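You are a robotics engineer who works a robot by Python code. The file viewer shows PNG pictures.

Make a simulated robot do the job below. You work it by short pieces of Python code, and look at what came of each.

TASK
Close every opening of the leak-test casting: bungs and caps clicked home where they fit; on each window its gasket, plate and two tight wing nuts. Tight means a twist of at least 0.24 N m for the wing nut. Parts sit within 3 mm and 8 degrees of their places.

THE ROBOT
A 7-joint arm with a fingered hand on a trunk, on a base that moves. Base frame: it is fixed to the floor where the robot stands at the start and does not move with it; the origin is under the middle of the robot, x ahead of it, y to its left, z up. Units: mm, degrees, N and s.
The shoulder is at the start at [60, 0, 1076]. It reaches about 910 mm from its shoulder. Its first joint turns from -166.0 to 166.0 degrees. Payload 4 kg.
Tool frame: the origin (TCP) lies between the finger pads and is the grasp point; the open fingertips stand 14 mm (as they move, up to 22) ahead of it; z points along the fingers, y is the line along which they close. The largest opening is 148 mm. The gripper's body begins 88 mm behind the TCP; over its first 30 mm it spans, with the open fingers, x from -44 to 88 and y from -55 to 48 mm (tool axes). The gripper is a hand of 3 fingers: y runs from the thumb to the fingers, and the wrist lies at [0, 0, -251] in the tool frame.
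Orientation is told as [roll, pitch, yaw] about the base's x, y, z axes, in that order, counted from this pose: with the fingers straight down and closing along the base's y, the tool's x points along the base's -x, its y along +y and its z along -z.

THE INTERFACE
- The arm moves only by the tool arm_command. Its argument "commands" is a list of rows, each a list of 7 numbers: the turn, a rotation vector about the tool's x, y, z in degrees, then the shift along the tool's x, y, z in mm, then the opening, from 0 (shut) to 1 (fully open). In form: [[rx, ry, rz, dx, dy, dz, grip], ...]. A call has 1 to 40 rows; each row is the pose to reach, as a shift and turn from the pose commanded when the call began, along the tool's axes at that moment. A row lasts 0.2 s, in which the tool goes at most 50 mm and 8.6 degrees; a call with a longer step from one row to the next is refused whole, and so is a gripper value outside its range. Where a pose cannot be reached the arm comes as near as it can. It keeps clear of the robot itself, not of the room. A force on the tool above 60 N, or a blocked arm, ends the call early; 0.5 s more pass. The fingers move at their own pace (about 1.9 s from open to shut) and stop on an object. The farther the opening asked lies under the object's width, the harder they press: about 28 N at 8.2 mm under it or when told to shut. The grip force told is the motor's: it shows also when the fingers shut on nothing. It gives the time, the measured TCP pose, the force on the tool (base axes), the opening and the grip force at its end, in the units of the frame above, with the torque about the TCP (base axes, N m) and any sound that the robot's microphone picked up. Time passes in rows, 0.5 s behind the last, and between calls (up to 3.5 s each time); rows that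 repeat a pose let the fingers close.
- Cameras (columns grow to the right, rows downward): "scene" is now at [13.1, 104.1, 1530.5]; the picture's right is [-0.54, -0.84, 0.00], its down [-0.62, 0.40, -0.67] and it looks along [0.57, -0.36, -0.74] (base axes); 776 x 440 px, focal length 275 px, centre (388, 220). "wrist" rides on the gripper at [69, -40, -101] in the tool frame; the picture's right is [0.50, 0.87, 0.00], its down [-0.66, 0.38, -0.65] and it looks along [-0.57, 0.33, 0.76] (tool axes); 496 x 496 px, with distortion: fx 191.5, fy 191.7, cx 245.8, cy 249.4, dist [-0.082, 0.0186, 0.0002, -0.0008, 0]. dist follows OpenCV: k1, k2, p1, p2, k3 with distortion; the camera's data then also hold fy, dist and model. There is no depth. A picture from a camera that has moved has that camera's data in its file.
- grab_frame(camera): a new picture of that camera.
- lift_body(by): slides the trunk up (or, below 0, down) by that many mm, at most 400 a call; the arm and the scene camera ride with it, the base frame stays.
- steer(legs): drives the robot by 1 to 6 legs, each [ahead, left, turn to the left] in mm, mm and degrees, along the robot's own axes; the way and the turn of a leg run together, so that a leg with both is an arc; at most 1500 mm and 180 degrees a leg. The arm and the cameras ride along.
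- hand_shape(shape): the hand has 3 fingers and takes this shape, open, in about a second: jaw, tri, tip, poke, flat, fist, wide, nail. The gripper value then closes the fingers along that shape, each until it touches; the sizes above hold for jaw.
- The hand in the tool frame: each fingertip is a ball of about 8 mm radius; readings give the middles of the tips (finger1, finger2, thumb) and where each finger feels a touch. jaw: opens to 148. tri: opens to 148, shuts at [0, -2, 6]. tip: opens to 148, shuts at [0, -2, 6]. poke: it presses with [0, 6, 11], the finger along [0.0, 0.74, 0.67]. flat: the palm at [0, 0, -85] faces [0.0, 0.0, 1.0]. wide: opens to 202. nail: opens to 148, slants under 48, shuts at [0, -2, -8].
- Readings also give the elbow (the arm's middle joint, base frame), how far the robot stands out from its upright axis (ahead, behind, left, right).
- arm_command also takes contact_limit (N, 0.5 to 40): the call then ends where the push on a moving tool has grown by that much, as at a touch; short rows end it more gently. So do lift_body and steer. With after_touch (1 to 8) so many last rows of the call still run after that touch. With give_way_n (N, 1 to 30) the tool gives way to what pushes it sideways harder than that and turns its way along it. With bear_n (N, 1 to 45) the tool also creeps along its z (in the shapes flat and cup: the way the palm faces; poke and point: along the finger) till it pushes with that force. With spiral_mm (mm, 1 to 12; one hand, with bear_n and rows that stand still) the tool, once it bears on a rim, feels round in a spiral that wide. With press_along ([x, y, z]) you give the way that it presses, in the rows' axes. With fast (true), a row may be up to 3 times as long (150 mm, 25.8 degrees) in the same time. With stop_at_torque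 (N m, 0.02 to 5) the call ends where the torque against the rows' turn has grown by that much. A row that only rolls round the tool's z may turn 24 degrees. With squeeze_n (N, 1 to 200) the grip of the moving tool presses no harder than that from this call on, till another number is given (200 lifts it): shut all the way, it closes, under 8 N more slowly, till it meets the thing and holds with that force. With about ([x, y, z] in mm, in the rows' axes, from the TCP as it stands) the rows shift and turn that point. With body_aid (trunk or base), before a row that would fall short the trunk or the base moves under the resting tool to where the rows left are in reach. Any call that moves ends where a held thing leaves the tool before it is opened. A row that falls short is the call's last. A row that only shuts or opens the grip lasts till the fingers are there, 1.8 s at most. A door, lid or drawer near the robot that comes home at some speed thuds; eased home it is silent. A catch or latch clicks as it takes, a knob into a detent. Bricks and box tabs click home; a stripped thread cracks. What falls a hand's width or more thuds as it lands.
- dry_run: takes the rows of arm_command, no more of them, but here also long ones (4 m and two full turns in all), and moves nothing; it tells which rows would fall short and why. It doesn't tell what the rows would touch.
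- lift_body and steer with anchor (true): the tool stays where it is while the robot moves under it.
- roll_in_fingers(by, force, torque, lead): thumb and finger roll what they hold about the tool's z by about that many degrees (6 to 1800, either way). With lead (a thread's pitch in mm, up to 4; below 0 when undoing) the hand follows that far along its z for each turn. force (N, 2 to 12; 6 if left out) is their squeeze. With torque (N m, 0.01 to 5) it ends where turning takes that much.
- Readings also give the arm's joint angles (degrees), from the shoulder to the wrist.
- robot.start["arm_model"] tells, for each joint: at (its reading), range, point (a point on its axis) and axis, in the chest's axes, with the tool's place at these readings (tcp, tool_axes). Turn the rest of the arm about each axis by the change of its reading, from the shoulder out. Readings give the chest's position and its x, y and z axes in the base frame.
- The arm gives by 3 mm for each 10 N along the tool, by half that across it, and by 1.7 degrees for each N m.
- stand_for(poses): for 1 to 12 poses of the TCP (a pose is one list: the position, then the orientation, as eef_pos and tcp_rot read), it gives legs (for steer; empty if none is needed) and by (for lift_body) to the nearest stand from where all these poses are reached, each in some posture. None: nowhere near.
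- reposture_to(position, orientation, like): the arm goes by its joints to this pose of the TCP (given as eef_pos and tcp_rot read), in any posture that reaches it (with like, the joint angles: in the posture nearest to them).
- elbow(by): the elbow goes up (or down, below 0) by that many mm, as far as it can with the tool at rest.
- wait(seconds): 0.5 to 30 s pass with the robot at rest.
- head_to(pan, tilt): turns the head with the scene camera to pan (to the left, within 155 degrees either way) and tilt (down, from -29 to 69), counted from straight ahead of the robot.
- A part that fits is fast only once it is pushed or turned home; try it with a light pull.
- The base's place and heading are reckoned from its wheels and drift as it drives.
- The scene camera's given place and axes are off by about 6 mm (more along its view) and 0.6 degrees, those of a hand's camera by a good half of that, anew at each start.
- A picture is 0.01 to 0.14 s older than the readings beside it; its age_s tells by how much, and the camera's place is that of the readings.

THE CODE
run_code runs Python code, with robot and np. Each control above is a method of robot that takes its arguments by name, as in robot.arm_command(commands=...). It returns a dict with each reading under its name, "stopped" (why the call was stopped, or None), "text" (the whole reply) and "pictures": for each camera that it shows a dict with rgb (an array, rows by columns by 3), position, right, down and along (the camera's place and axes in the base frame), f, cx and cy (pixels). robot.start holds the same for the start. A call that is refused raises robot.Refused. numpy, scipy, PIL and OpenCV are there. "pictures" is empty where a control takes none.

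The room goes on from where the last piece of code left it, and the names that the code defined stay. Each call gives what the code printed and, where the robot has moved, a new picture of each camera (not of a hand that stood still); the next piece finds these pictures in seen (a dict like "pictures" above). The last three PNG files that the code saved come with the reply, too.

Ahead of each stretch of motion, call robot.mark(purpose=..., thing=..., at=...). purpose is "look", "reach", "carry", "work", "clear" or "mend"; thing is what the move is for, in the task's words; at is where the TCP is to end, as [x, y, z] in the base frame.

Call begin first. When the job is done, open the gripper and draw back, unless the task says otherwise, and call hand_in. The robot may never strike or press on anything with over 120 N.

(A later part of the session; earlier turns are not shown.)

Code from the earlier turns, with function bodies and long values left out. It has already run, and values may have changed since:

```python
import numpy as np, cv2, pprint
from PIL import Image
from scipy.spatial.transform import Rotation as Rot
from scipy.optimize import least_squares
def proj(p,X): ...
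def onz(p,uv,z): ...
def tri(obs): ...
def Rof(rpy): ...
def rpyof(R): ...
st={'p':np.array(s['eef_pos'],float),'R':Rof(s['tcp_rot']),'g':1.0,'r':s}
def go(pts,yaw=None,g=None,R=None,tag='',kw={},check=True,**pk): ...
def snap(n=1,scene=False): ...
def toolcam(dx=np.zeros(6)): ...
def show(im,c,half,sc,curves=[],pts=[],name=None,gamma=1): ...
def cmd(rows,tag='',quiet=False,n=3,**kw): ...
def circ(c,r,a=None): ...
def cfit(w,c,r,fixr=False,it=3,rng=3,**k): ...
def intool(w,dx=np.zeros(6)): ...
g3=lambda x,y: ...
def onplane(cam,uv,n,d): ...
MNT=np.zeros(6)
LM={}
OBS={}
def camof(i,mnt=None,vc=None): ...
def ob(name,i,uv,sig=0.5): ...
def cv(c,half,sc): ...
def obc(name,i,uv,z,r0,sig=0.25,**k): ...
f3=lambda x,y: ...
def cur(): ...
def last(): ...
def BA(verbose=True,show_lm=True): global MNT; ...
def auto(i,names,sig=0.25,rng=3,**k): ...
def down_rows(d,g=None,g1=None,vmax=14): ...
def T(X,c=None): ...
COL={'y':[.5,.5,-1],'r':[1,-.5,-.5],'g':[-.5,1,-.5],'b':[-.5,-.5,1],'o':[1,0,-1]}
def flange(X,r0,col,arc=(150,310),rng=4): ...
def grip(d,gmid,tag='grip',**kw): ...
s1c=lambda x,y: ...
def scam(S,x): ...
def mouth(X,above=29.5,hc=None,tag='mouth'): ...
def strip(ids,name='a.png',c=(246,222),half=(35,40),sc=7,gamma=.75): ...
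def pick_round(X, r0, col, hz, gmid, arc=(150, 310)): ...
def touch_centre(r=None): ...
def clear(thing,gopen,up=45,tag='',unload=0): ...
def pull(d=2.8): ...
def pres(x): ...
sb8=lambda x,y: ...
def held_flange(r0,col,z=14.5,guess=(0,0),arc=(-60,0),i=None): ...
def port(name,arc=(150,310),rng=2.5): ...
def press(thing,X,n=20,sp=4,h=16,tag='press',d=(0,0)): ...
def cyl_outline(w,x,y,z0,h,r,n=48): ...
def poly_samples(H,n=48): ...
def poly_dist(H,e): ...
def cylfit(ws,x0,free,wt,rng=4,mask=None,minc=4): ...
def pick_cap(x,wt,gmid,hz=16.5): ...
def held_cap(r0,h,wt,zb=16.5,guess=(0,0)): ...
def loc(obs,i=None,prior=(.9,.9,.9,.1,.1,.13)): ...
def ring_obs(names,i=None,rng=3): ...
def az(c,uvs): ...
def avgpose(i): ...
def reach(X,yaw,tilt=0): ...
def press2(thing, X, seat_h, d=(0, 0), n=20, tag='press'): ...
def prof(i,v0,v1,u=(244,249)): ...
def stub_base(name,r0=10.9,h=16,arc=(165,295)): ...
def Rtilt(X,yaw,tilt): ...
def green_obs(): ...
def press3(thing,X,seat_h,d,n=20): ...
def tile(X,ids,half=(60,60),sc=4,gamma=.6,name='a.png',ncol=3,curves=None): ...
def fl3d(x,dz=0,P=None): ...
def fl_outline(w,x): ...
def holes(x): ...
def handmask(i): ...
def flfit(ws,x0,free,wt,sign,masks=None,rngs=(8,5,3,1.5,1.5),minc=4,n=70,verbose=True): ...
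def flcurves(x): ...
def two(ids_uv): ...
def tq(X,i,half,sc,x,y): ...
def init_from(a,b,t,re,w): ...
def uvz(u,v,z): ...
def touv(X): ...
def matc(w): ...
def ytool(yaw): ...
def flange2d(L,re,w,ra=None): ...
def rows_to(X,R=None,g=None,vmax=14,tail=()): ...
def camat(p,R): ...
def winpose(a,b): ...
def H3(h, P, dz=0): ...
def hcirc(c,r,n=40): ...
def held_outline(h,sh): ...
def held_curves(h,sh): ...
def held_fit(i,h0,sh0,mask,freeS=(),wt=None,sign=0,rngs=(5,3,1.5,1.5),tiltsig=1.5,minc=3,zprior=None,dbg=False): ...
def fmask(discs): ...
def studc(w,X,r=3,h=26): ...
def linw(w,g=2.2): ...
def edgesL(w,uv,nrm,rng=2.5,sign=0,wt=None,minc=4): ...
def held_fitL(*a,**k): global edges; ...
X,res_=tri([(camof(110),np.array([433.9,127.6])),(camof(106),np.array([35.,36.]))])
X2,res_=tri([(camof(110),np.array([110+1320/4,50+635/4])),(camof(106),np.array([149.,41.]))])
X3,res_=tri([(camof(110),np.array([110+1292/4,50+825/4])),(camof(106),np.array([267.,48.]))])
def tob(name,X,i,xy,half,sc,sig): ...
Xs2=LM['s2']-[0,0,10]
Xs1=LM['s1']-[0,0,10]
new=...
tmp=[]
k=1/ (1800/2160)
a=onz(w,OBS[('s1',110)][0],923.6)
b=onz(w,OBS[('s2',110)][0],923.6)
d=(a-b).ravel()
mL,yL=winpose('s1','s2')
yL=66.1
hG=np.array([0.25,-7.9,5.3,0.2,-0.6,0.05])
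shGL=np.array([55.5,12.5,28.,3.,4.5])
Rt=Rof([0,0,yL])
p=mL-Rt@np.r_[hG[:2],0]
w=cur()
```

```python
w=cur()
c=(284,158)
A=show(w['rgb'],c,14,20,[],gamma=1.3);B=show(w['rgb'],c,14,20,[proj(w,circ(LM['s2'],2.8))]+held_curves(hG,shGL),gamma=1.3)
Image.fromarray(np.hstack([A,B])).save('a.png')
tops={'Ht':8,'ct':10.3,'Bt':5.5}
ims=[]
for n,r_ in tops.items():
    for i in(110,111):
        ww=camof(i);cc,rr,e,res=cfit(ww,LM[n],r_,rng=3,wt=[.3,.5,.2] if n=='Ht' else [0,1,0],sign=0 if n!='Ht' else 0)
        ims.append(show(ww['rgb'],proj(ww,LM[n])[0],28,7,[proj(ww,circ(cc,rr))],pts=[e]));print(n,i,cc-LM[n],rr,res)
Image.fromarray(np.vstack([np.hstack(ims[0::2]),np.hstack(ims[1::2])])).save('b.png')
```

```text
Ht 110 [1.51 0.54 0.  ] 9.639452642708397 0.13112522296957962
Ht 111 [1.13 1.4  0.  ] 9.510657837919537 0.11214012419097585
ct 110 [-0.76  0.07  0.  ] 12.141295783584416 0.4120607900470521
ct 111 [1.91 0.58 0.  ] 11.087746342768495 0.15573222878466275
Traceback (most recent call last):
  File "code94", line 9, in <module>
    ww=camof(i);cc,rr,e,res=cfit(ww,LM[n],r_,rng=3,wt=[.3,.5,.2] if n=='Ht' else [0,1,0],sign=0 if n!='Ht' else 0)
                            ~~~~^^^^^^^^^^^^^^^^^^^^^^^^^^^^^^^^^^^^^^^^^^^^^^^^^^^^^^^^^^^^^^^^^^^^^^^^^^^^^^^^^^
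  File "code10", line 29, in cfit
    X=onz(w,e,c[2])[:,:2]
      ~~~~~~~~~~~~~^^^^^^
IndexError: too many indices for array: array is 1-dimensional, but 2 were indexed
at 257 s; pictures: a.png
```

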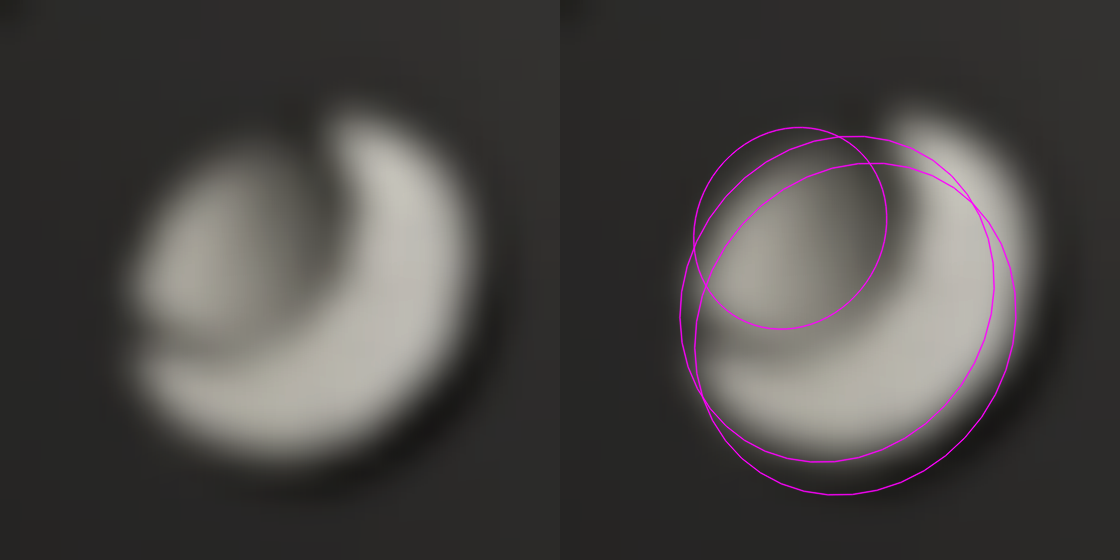

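```python
tc=toolcam(MNT);cvv=cv((284,158),14,20)
w=cur();zs=T(LM['s2'])[2]
print('studs by map',T(LM['s2']),T(LM['s1']))
print('hole near',onz(tc,cvv(302,285),6.8),'stud near',onz(tc,cvv(228,232),zs+.6))
mk3=fmask([(192,212,19),(292,215,19),(247,268,15)])
h5,sh5,E=held_fitL(111,hG,shGL,mk3,freeS=(1,2),rngs=(2,1.5,1.5),tiltsig=.5,dbg=True)
print(H3(h5,np.array([[55.5,0],[-55.5,0]])).round(2).tolist())
c=(207,275)
A=show(w['rgb'],c,14,20,[],gamma=.7);B=show(w['rgb'],c,14,20,[proj(w,circ(LM['s1'],2.8))]+held_curves(h5,sh5),gamma=.7)
c=(284,158)
C_=show(w['rgb'],c,14,20,[proj(w,circ(LM['s2'],2.8))]+held_curves(h5,sh5),gamma=1.3)
Image.fromarray(np.hstack([A,B,C_])).save('a.png')
# second check by the blue knob and the orange cap, seen in both pictures
for i in(110,111):
    ww=camof(i)
    xo=cylfit([ww],[LM['c'][0],LM['c'][1],905,17.5,11.],[0,1,4],COL['o'],rng=3)
```

```text
studs by map [56.26 -9.38 11.78] [-54.77  -9.14  11.08]
hole near [56.76 -8.17  6.8 ] stud near [56.09 -9.2  12.38]
held [ 0.95 -8.6   4.24 -0.1  -0.75  0.42] [55.5  12.34 27.57  3.    4.5 ] 153 0.08
[[56.44, -8.2, 4.97], [-54.55, -9.01, 3.52]]
cyl [498.75 -52.67 905.    17.5   10.65] 45 0.26
cyl [499.15 -52.16 905.    17.5   10.62] 46 0.25
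at 257 s; pictures: a.png
```

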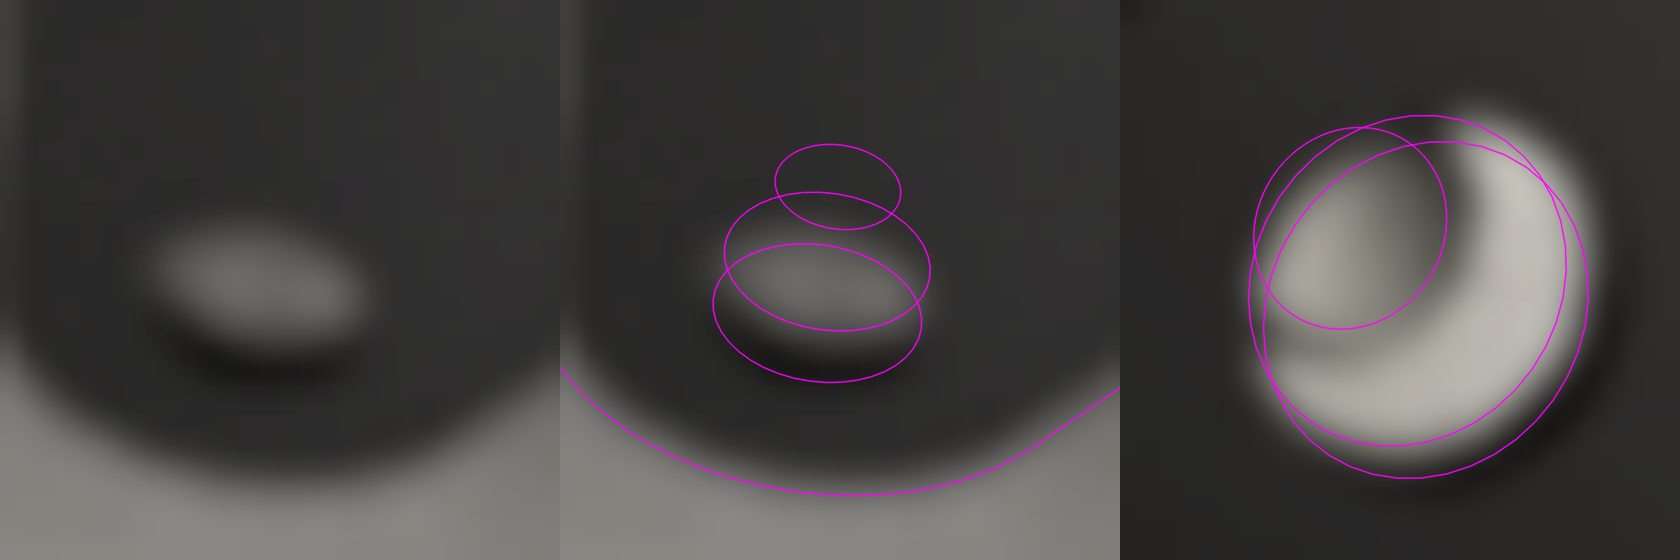

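```python
def slide_rows(dxy,rz,depth,g=0.0,steps=(1.5,3,4.5,6.5,9,12),v=4.5,slow=3.0):
    zs=list(steps);
    while zs[-1]+v<depth-slow: zs.append(zs[-1]+v)
    z=zs[-1]
    while z<depth-1e-6:
        z=min(depth,z+ (1.0 if z>=depth-slow-1e-6 else min(v,depth-slow-z) if depth-slow-z>1 else 1.0));zs.append(z)
    return [[0.,0.,float(rz),float(dxy[0]),float(dxy[1]),float(z),g] for z in zs]
rows=slide_rows((-0.2,-0.7),-0.2,31.5,slow=5)
print([round(q[5],1) for q in rows])
r=cmd(rows,'slide gasket L',n=8,contact_limit=3.0)
w=cur();print(st['p'])
show(w['rgb'],(260,205),(110,100),5,held_curves(h5,sh5),gamma=.6,name='a.png');
```

```text
[1.5, 3.0, 4.5, 6.5, 9.0, 12.0, 16.5, 21.0, 25.5, 26.5, 27.5, 28.5, 29.5, 30.5, 31.5]
#112 t=259.6 eef_pos=[585.8, 3.1, 918.7] tcp_rot=[0.2, 0.1, 66.0] wrist_force=[-1.3, -1.0, -0.1] torque=[-0.04, 0.02, -0.04] opening=57.1 gripper_force=12.2 | stopped: stopped in row 9: the force on the tool changed by as much as was asked; the commanded pose now lies on the row's line, as far along as the tool got
    fingertips: [[31.7, 18.7, 4.6], [-26.1, 10.9, 4.9], [-0.3, -35.9, 4.7]]
    touch: [[29.4, 13.5, 4.6], [-33.7, 12.8, -11.1], [0.9, -32.8, 4.1]]
    joint angles: [-149.4, -65.3, -106.9, 108.8, -70.1, 67.5, -85.7]
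    joints allow a turn about the tool's z of: [270.0, -90.0]
    stopped in row 9: the force on the tool changed by as much as was asked; the commanded pose now lies on the row's line, as far along as the tool got
    cam-tcp [585.38   3.27 917.73] [ 0.11  0.2  65.88]
[587.69   0.23 918.22]
at 260 s; pictures: scene, wrist, a.png
```

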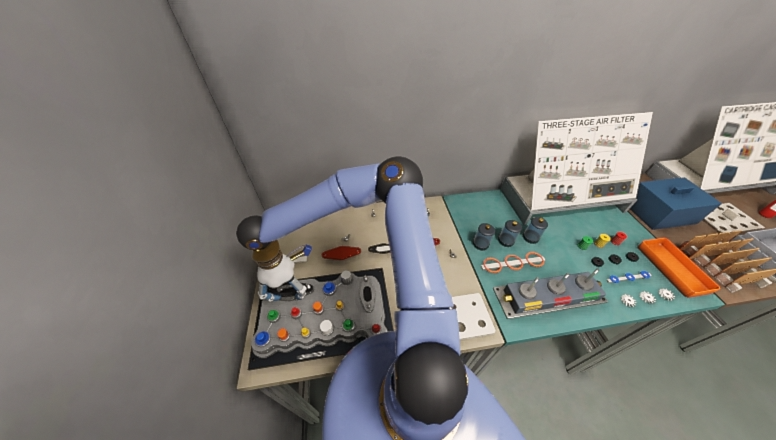

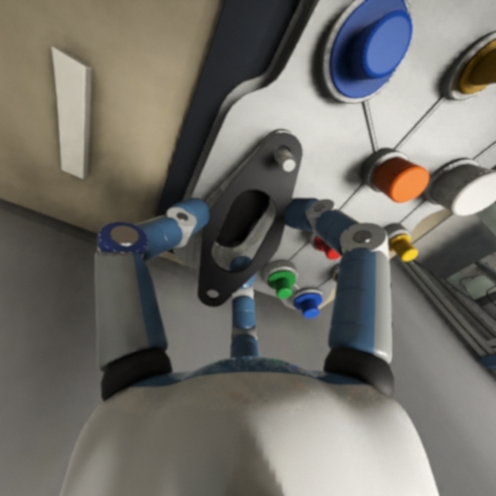

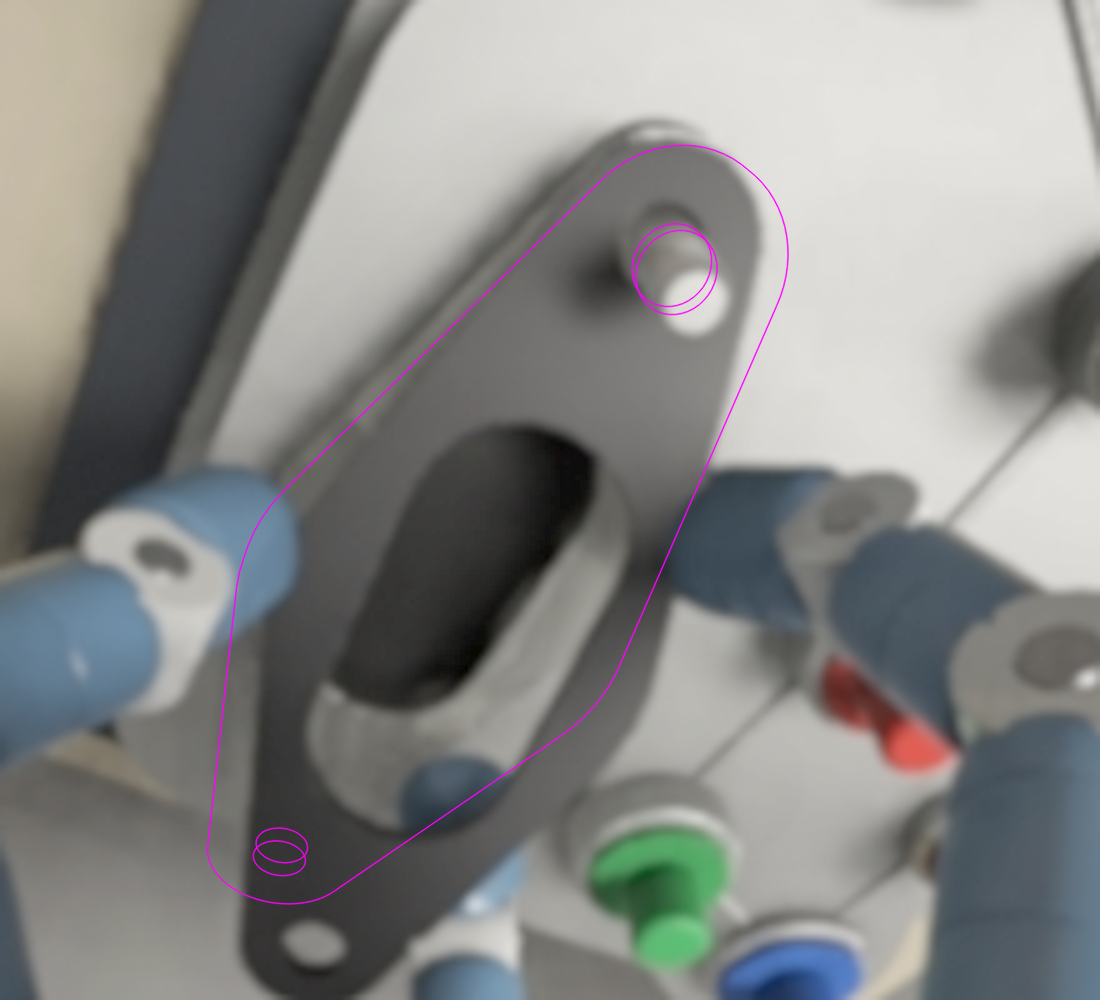

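```python
snap(16);w=cur()
mk4=fmask([(195,215,19),(295,214,17),(247,278,10),(281,131,9)])
best=None
h6,sh6,E=held_fitL(112,[2,-5,-2,-10,-10,-3],sh5,mk4,rngs=(12,8,5,3,2,1.5),tiltsig=100,dbg=True)
Hh=H3(h6,np.array([[55.5,0],[-55.5,0]]));print(Hh.round(2).tolist());print('studs',T(LM['s2']),T(LM['s1']))
A=show(w['rgb'],(245,218),(70,95),6,[],gamma=.6)
B=show(w['rgb'],(245,218),(70,95),6,held_curves(h6,sh6)+studc(w,LM['s1'],3.8)+studc(w,LM['s2'],3.8),pts=[E],gamma=.6)
Image.fromarray(np.hstack([A,B])).save('a.png')
sc=[robot.grab_frame(camera='scene')['pictures']['scene']['rgb'] for _ in range(8)];sc=np.mean(sc,0).astype(np.uint8)
show(sc,(285,285),(50,40),10,name='b.png');
```

```text
held [  1.95 -11.02 -13.56 -36.02   1.47  -7.91] [55.5  12.34 27.57  3.    4.5 ] 122 0.53
[[56.92, -18.6, -12.56], [-53.03, -3.45, -14.55]]
studs [56.62 -8.66 -5.05] [-54.4   -8.16  -5.8 ]
at 260 s; pictures: a.png, b.png
```

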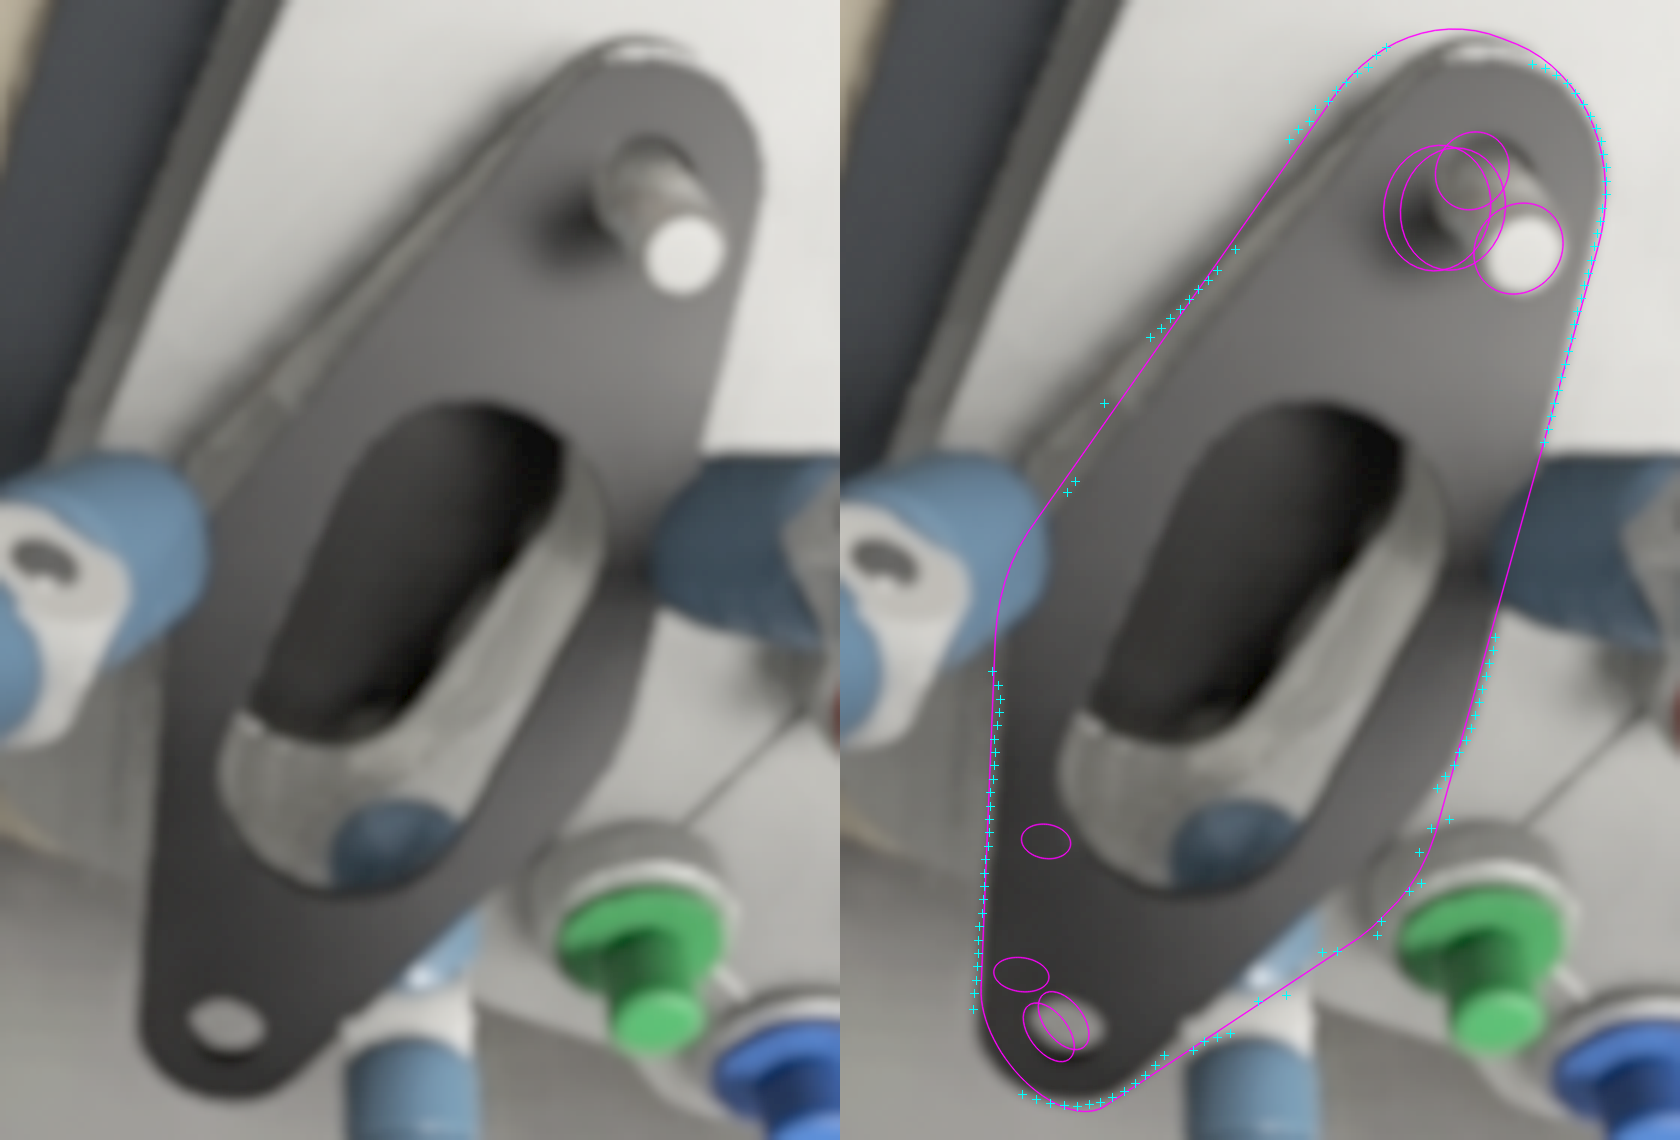

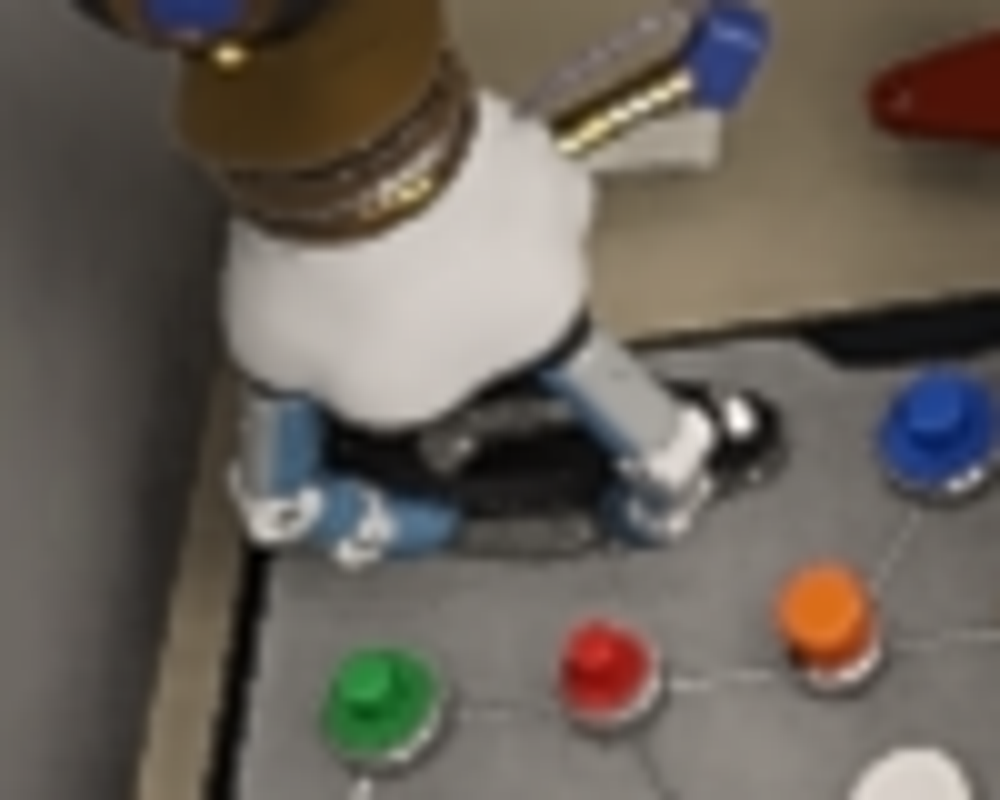

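```python
cvv=cv((245,218),(70,95),6)
pn=cvv(648,183);pf=cvv(228,1032)
apexR=cvv(625,745)
tc=toolcam(MNT)
s2t=T(LM['s2'])
touch=np.array([[29.4,13.5,4.6],[0.9,-32.8,4.1]])
def rs(h):
    Hh=H3(h,np.array([[55.5,0],[-55.5,0]]));n_=Rot.from_rotvec(h[3:],degrees=True).as_matrix()[:,2]
    return np.r_[(proj(tc,Hh)-[pn,pf]).ravel()/.5,(Hh[0,:2]-s2t[:2])/.7,((touch-h[:3])@n_-1.5)/1.5]
q=least_squares(rs,[2,-5,-2,-10,-10,0]);print(q.x,q.fun.round(1))
mm=np.zeros((496,496),np.uint8)
for x,y,r_ in[(195,215,19),(295,214,17),(247,281,14),(281,131,8)]: cv2.circle(mm,(x,y),r_,1,-1)
h6,sh6,E=held_fitL(112,q.x,sh5,mm>0,rngs=(2,1.5,1.5),tiltsig=100,dbg=True)
Hh=H3(h6,np.array([[55.5,0],[-55.5,0]]));print(Hh.round(2).tolist());print('studs',T(LM['s2']),T(LM['s1']))
B=show(w['rgb'],(245,218),(70,95),6,held_curves(h6,sh6)+studc(w,LM['s1'],3.8)+studc(w,LM['s2'],3.8),pts=[E],gamma=.6,name='a.png')
print('s2 top seen',onz(tc,cvv(685,255),s2t[2]))
```

```text
[  3.95  -5.22  -0.96  -8.24 -15.8   -4.59] [-0.2  0.2 -0.   0.   0.8  0.2 -0.1 -0.1]
held [  3.62  -5.62  -0.32 -10.31 -15.85  -5.01] [55.5  12.34 27.57  3.    4.5 ] 138 0.31
[[56.8, -9.01, 15.16], [-49.57, -2.22, -15.81]]
studs [56.62 -8.66 -5.05] [-54.4   -8.16  -5.8 ]
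s2 top seen [56.54 -7.83 -5.05]
at 260 s; pictures: a.png
```

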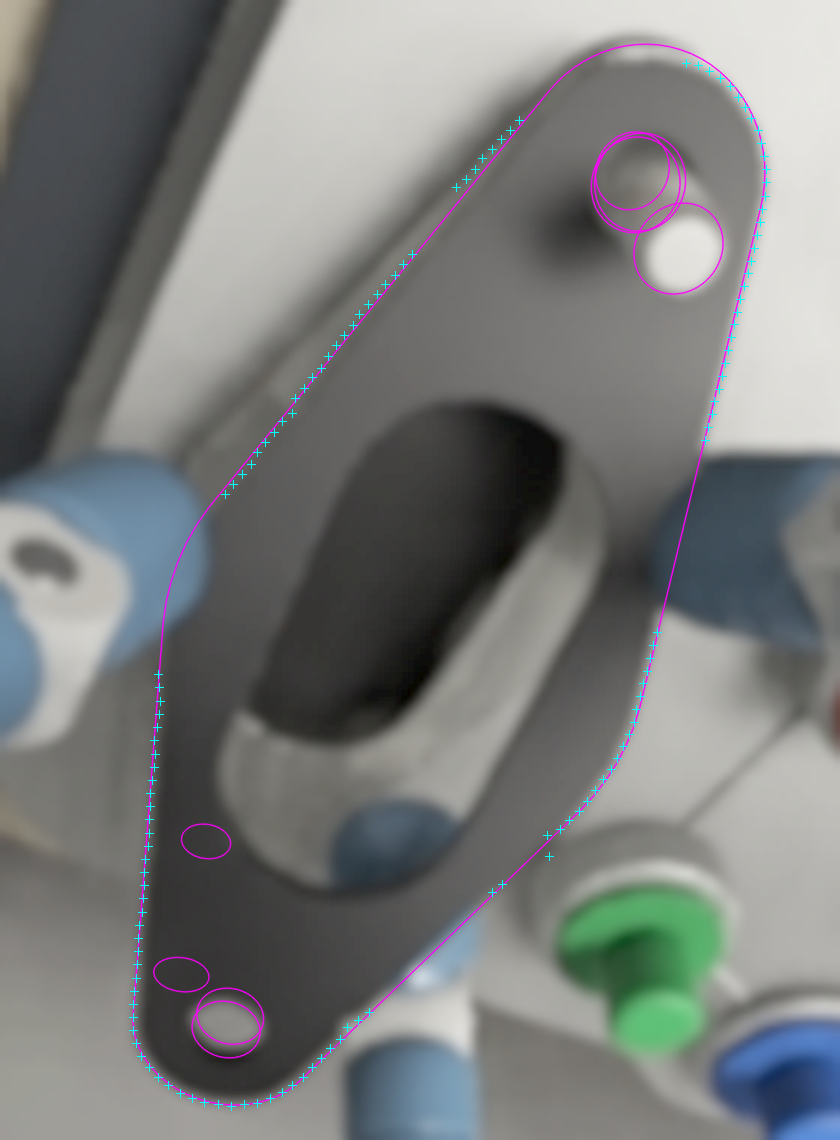

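```python
cur()
robot.mark(purpose='mend',thing='large gasket',at=[float(x) for x in st['p']])
r=cmd([[0,0,0,0,0,0,g] for g in(0.40,0.44,0.48,0.53)],'ease open gasket L',n=16)
print(r['text'][-300:])
w=cur()
show(w['rgb'],(245,218),(90,105),5,studc(w,LM['s1'],3.8)+studc(w,LM['s2'],3.8),gamma=.6,name='a.png');
```

```text
#113 t=261.4 eef_pos=[586.2, 3.3, 918.7] tcp_rot=[0.1, 0.0, 66.1] wrist_force=[-1.0, -0.3, 0.0] torque=[0.01, -0.02, -0.02] opening=77.0 gripper_force=0.1 | stopped: None
    mean force: [-0.29, 0.01, 0.27]
    fingertips: [[39.7, 22.4, 5.9], [-41.0, 22.9, 6.1], [0.5, -46.8, 5.7]]
    joint angles: [-149.3, -65.3, -106.8, 108.9, -70.1, 67.4, -85.8]
    joints allow a turn about the tool's z of: [270.0, -90.0]
    cam-tcp [585.79   3.43 917.76] [ 0.1   0.09 66.  ]
f: [270.0, -90.0]
trunk travel left (down, up): [-586.0, 4.0]
robot x, y, heading: [110.3, -141.5, -0.1]
stands out: [553.0, 353.0, 310.0, 310.0]
chest position: [109.1, -142.5, 1151.6]
chest axes: [[1.0, -0.0028, -0.0001], [0.0028, 1.0, -0.0001], [0.0001, 0.0001, 1.0]]
head pan, tilt: [-32.7, 47.8]
at 261 s; pictures: scene, wrist, a.png
```

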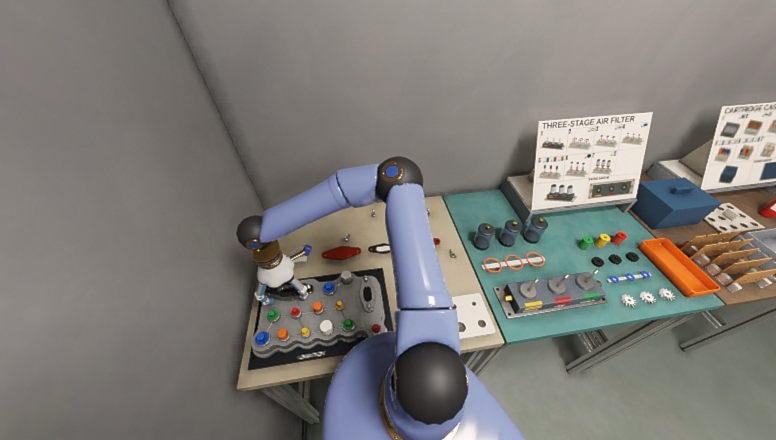

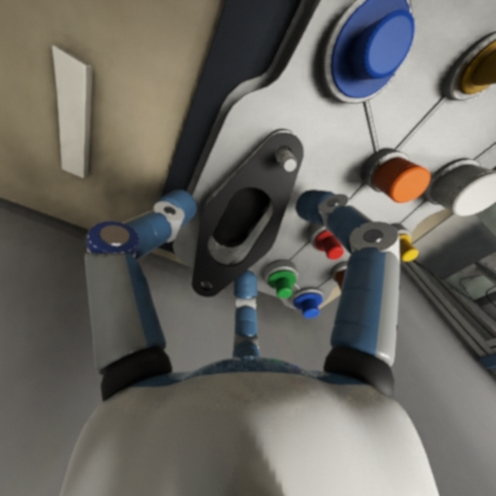

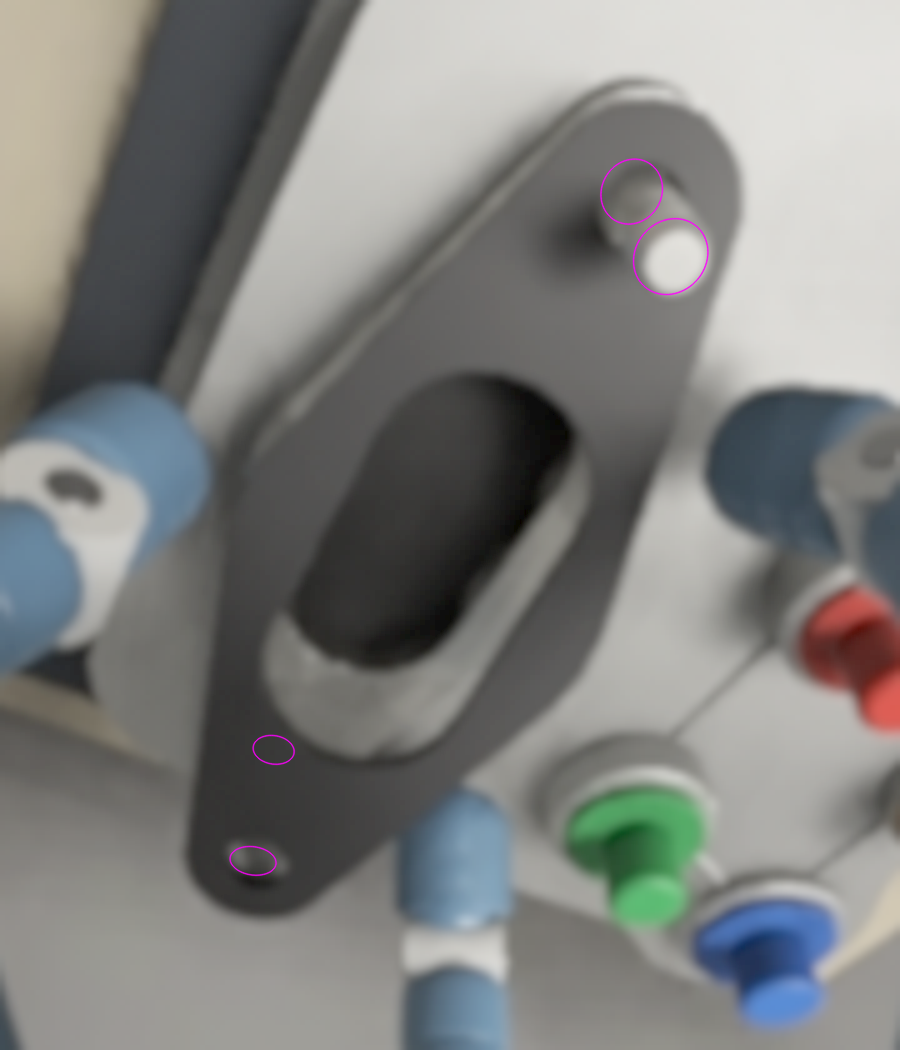

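```python
cvv=cv((245,218),(90,105),5)
pn=cvv(640,203);pf=cvv(256,864)
s2t=onz(tc,cvv(673,260),T(LM['s2'])[2]);print(s2t,T(LM['s2']),T(LM['s1']))
def rs(h):
    Hh=H3(h,np.array([[55.5,0],[-55.5,0]]))
    return np.r_[(proj(tc,Hh)-[pn,pf]).ravel()/.5,(Hh[0,:2]-s2t[:2])/.7,h[3]/3]
q=least_squares(rs,[2,-5,-2,0,-10,0]);print(q.x,q.fun.round(1))
mm=np.zeros((496,496),np.uint8)
for x,y,r_ in[(247,277,10)]: cv2.circle(mm,(x,y),r_,1,-1)
cv2.line(mm,(281,130),(203,207),1,12)
h7,sh7,E=held_fitL(113,q.x,sh5,mm>0,rngs=(2,1.5,1.5),tiltsig=100,dbg=True)
Hh=H3(h7,np.array([[55.5,0],[-55.5,0]]));print(Hh.round(2).tolist())
B=show(w['rgb'],(245,218),(70,95),6,held_curves(h7,sh7),pts=[E],gamma=.6,name='a.png')
A=show(w['rgb'],(206,285),14,20,[],gamma=.5);B=show(w['rgb'],(206,285),14,20,[proj(w,circ(LM['s1'],3))]+held_curves(h7,sh7),gamma=.5)
Image.fromarray(np.hstack([A,B])).save('b.png')
```

```text
[56.87 -7.81 -5.13] [56.96 -8.25 -5.13] [-54.07  -7.98  -5.67]
[  2.86  -7.95   4.14   0.   -13.02   0.17] [-0.   0.  -0.   0.   0.1  0.   0. ]
held [  2.21  -7.61   4.07  -7.75 -12.09  -0.59] [55.5  12.34 27.57  3.    4.5 ] 130 0.07
[[56.48, -7.39, 15.7], [-52.06, -7.83, -7.55]]
at 261 s; pictures: a.png, b.png
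```

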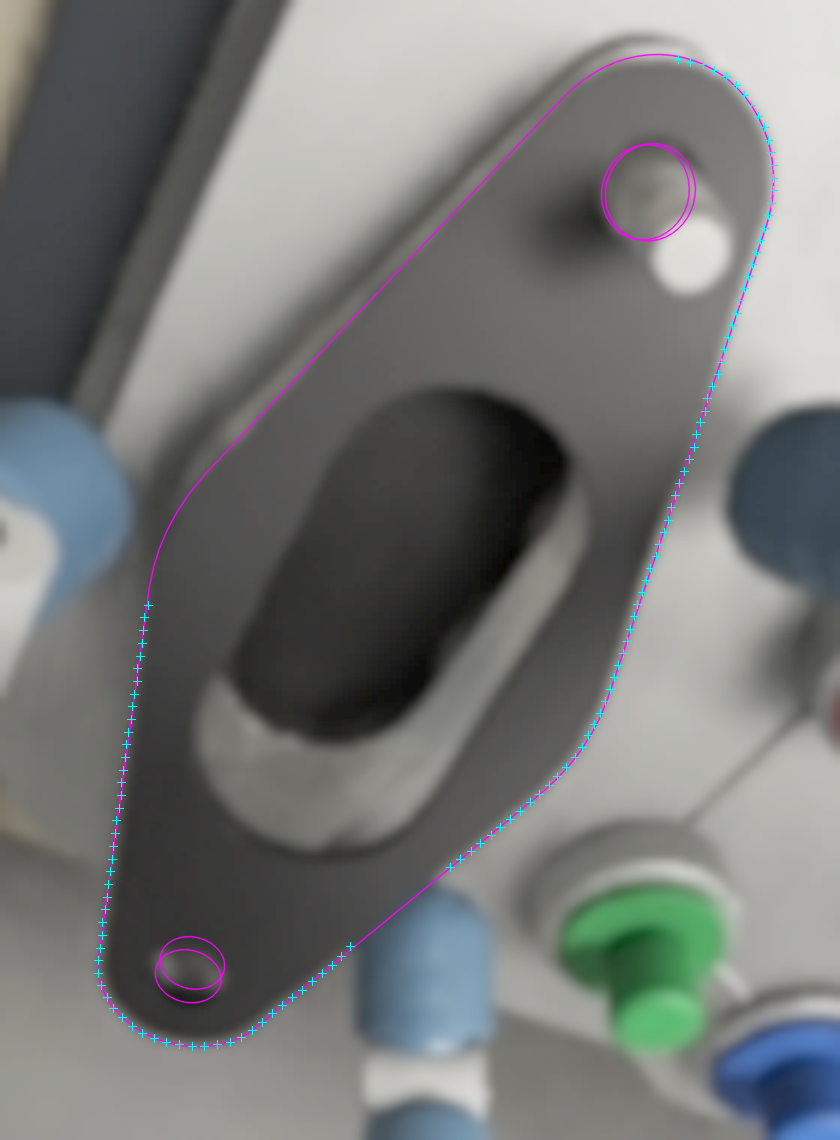

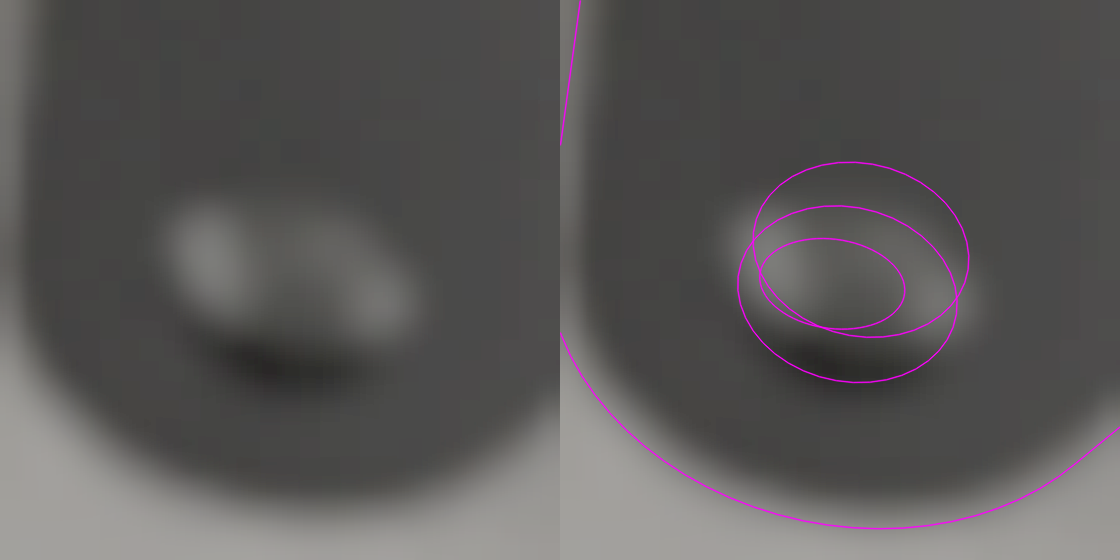

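```python
cur()
def world_of(h):
    return st['p']+st['R']@h[:3], st['R']@Rot.from_rotvec(h[3:6],degrees=True).as_matrix()
gp,gR=world_of(h7)
Rt=gR;pt=gp-Rt@np.array([0.5,-7.5,4.3]);print(pt,rpyof(Rt),st['p'])
r=go([pt],R=Rt,g=0.51,tag='tilt to gasket L',kw=dict(n=12),wmax=5)
w=cur()
hh=np.r_[T(gp),Rot.from_matrix(st['R'].T@gR).as_rotvec(degrees=True)];print(hh)
show(w['rgb'],(250,210),(90,100),5,held_curves(hh,sh7),gamma=.6,name='a.png');
```

```text
[587.64  -2.46 919.43] [  7.91 -12.05  65.5 ] [588.1    0.41 918.23]
#114 t=263.0 eef_pos=[585.3, 0.1, 920.0] tcp_rot=[7.9, -12.5, 66.2] wrist_force=[-0.4, 0.5, -0.7] torque=[-0.03, 0.03, 0.01] opening=75.3 gripper_force=0.0 | stopped: None
    fingertips: [[39.3, 22.2, 5.8], [-39.9, 23.5, 6.7], [0.5, -45.9, 5.9]]
    joint angles: [-138.9, -70.2, -103.3, 110.7, -65.7, 59.4, -96.4]
    joints allow a turn about the tool's z of: [230.0, -80.0]
    cam-tcp [586.73   1.32 917.68] [  7.92 -12.39  66.18]
[ 0.83 -7.08  3.68  0.09  0.34  0.43]
at 263 s; pictures: scene, wrist, a.png
```

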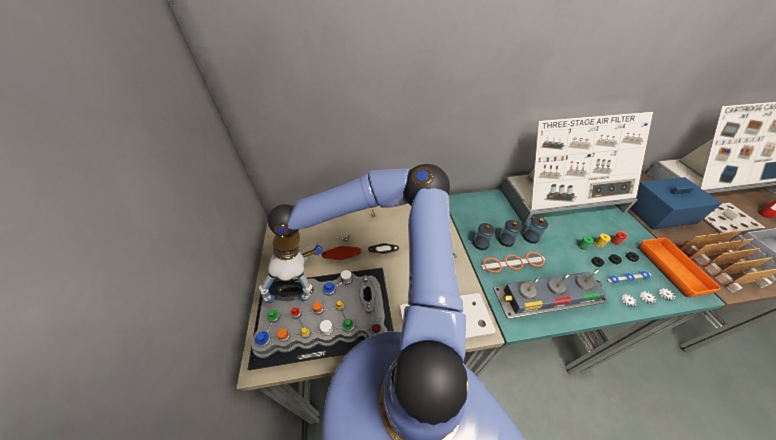

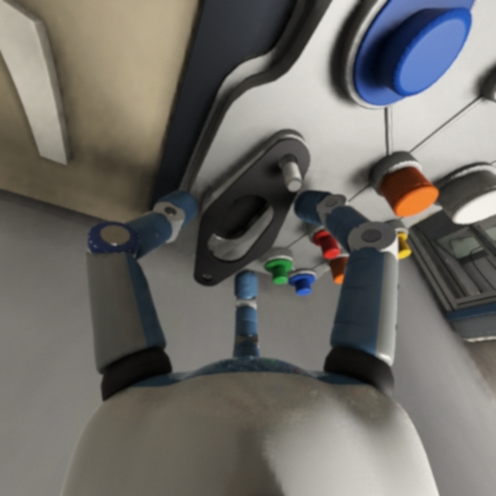

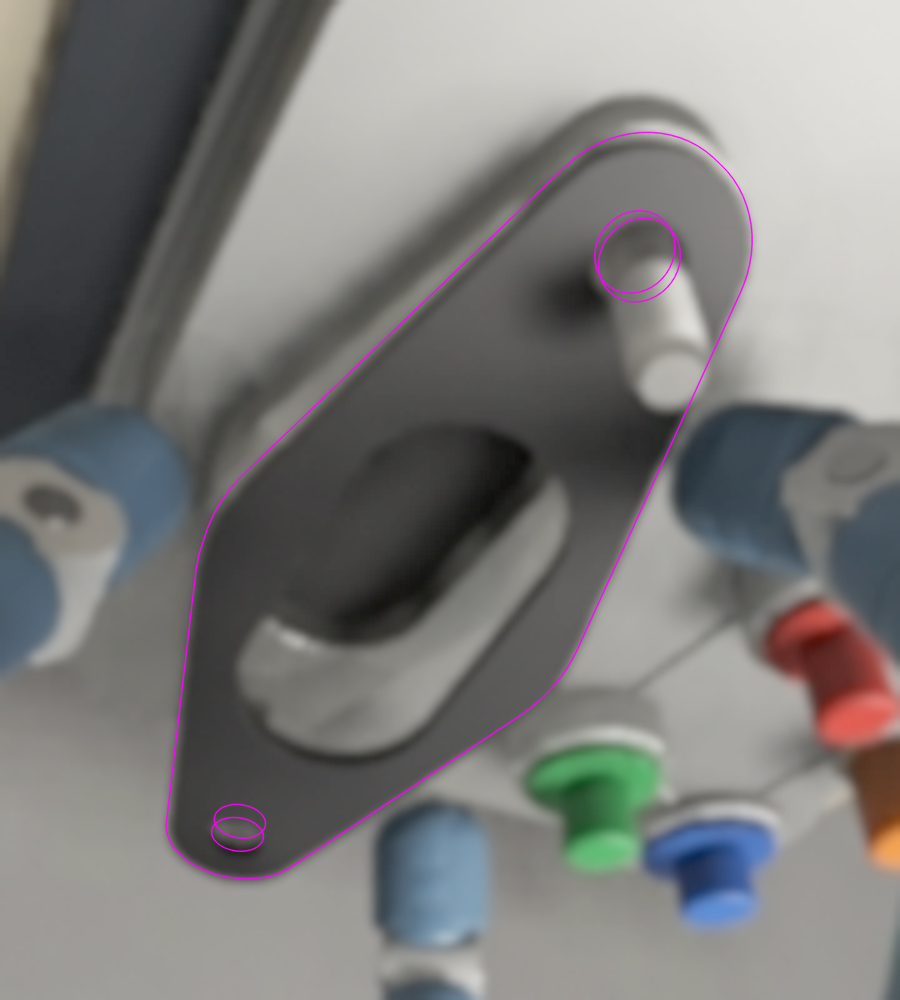

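```python
mm=np.zeros((496,496),np.uint8);cv2.line(mm,(288,136),(203,210),1,12);cv2.circle(mm,(298,192),12,1,-1)
h8,_=held_fitL(114,hh,sh7,mm>0,rngs=(2.5,1.5,1.5),tiltsig=3)
d=h8[:3]-np.array([0.5,-7.5,4.3]);print(d)
d=np.clip(d,-1.5,1.5)
r=cmd([[0,0,0,float(d[0]),float(d[1]),float(d[2]),0.45],[0,0,0,float(d[0]),float(d[1]),float(d[2]),0.0]],'regrip gasket L',n=16,squeeze_n=20)
w=cur()
mm=np.zeros((496,496),np.uint8);cv2.line(mm,(288,136),(203,210),1,12)
mk5=(mm>0)|mk3|fmask([(298,192,10)])
h9,_=held_fitL(115,[0.5,-7.5,4.3,0,0,0],sh7,mk5,rngs=(3,2,1.5,1.5),tiltsig=3)
show(w['rgb'],(250,210),(90,100),5,held_curves(h9,sh7),gamma=.6,name='a.png');
```

```text
held [ 0.49 -7.03  3.05 -1.07  0.2   0.46] [55.5  12.34 27.57  3.    4.5 ] 126 0.11
[-0.01  0.47 -1.25]
#115 t=264.4 eef_pos=[585.7, -0.8, 920.5] tcp_rot=[7.9, -12.4, 66.3] wrist_force=[0.3, 1.0, -0.2] torque=[0.01, 0.0, 0.06] opening=53.3 gripper_force=19.8 | stopped: None
    fingertips: [[18.3, 16.7, 2.7], [-18.2, 15.3, 2.6], [0.4, -39.0, 5.5]]
    touch: [[18.0, 15.5, 2.2], [-16.4, 13.5, 1.8], [0.8, -35.0, 6.3]]
    joint angles: [-138.7, -70.0, -103.1, 111.0, -65.5, 59.5, -96.4]
    joints allow a turn about the tool's z of: [230.0, -80.0]
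    cam-tcp [585.63   2.73 919.29] [  7.89 -12.35  66.31]
held [ 0.88 -7.65  2.5  -0.79  0.2   0.26] [55.5  12.34 27.57  3.    4.5 ] 87 0.08
at 264 s; pictures: scene, wrist, a.png
```

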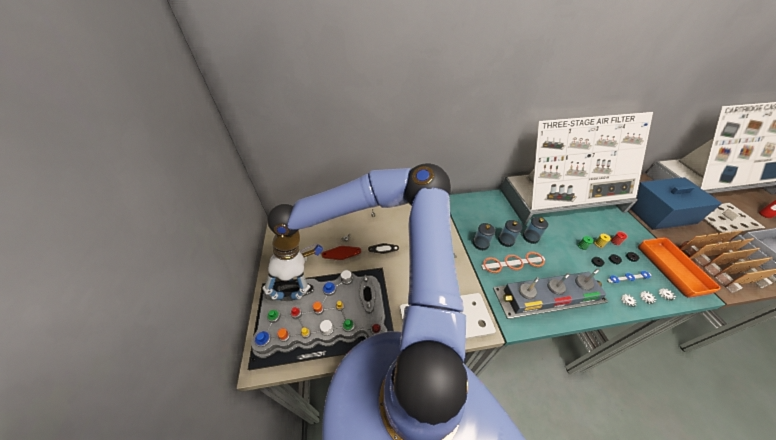

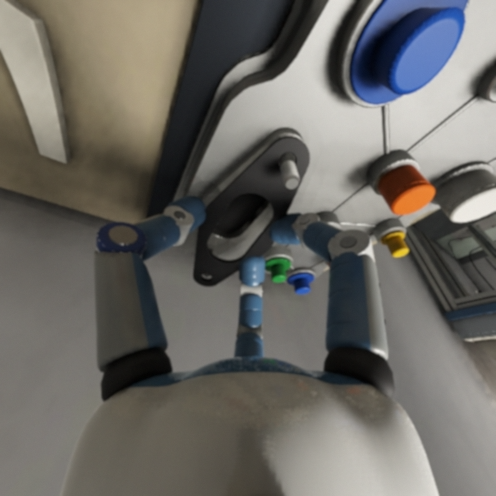

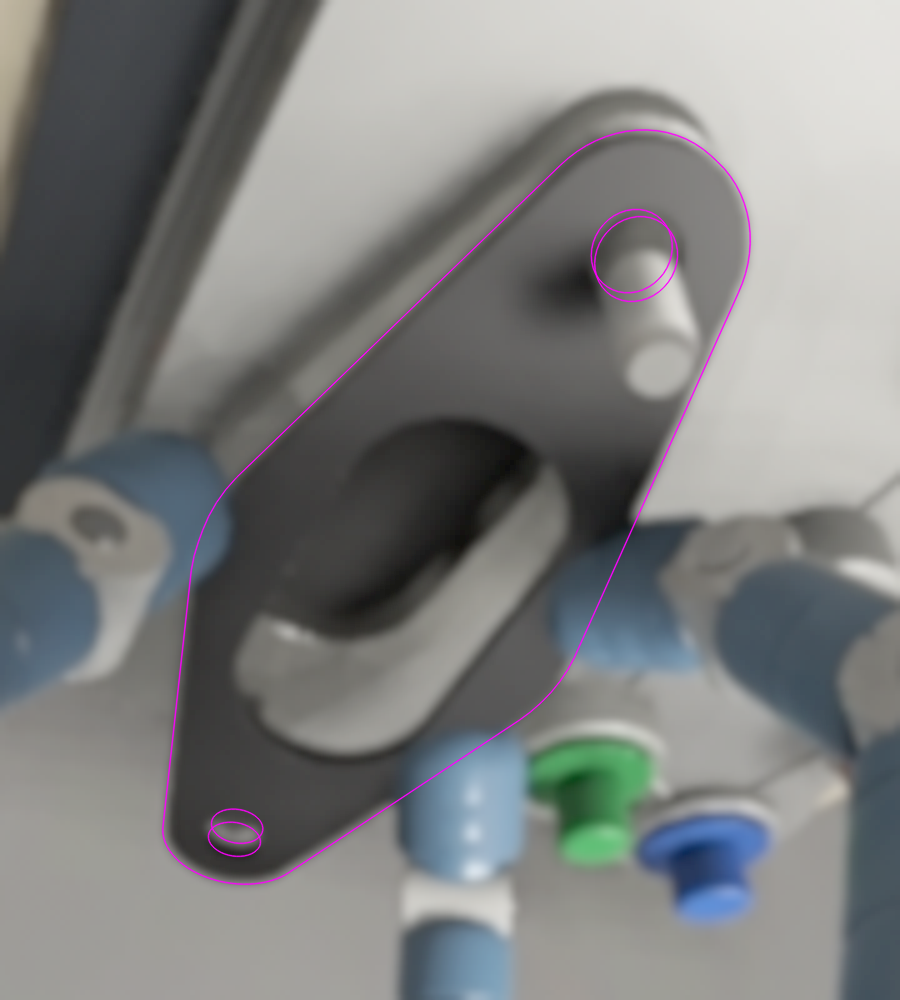

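```python
r=cmd([[0,0,0,0,0,0,0.0]]*2,'ease squeeze',n=16,squeeze_n=11)
w=cur()
mk5=(mm>0)|fmask([(192,212,19),(285,225,22),(250,268,16),(298,186,8)])
h9,_=held_fitL(116,h9,sh7,mk5,rngs=(3,2,1.5,1.5),tiltsig=3)
show(w['rgb'],(250,210),(90,100),5,held_curves(h9,sh7),gamma=.6,name='a.png');
```

```text
#116 t=265.3 eef_pos=[585.4, -0.9, 920.6] tcp_rot=[7.9, -12.4, 66.2] wrist_force=[0.6, 1.0, -0.6] torque=[0.02, -0.02, -0.01] opening=55.3 gripper_force=11.0 | stopped: None
    mean force: [0.13, 1.08, 0.26]
    fingertips: [[23.8, 14.8, 4.4], [-24.6, 12.8, 3.7], [0.0, -40.6, 5.8]]
    touch: [[22.6, 13.0, 5.4], [-24.2, 11.0, 4.4], [1.0, -34.6, 6.3]]
    joint angles: [-138.7, -70.0, -103.1, 111.0, -65.5, 59.5, -96.3]
    joints allow a turn about the tool's z of: [230.0, -80.0]
    cam-tcp [585.37   2.64 919.37] [  7.91 -12.32  66.2 ]
held [ 0.84 -8.64  3.82 -0.11  0.26  0.68] [55.5  12.34 27.57  3.    4.5 ] 91 0.07
at 265 s; pictures: scene, wrist, a.png
```

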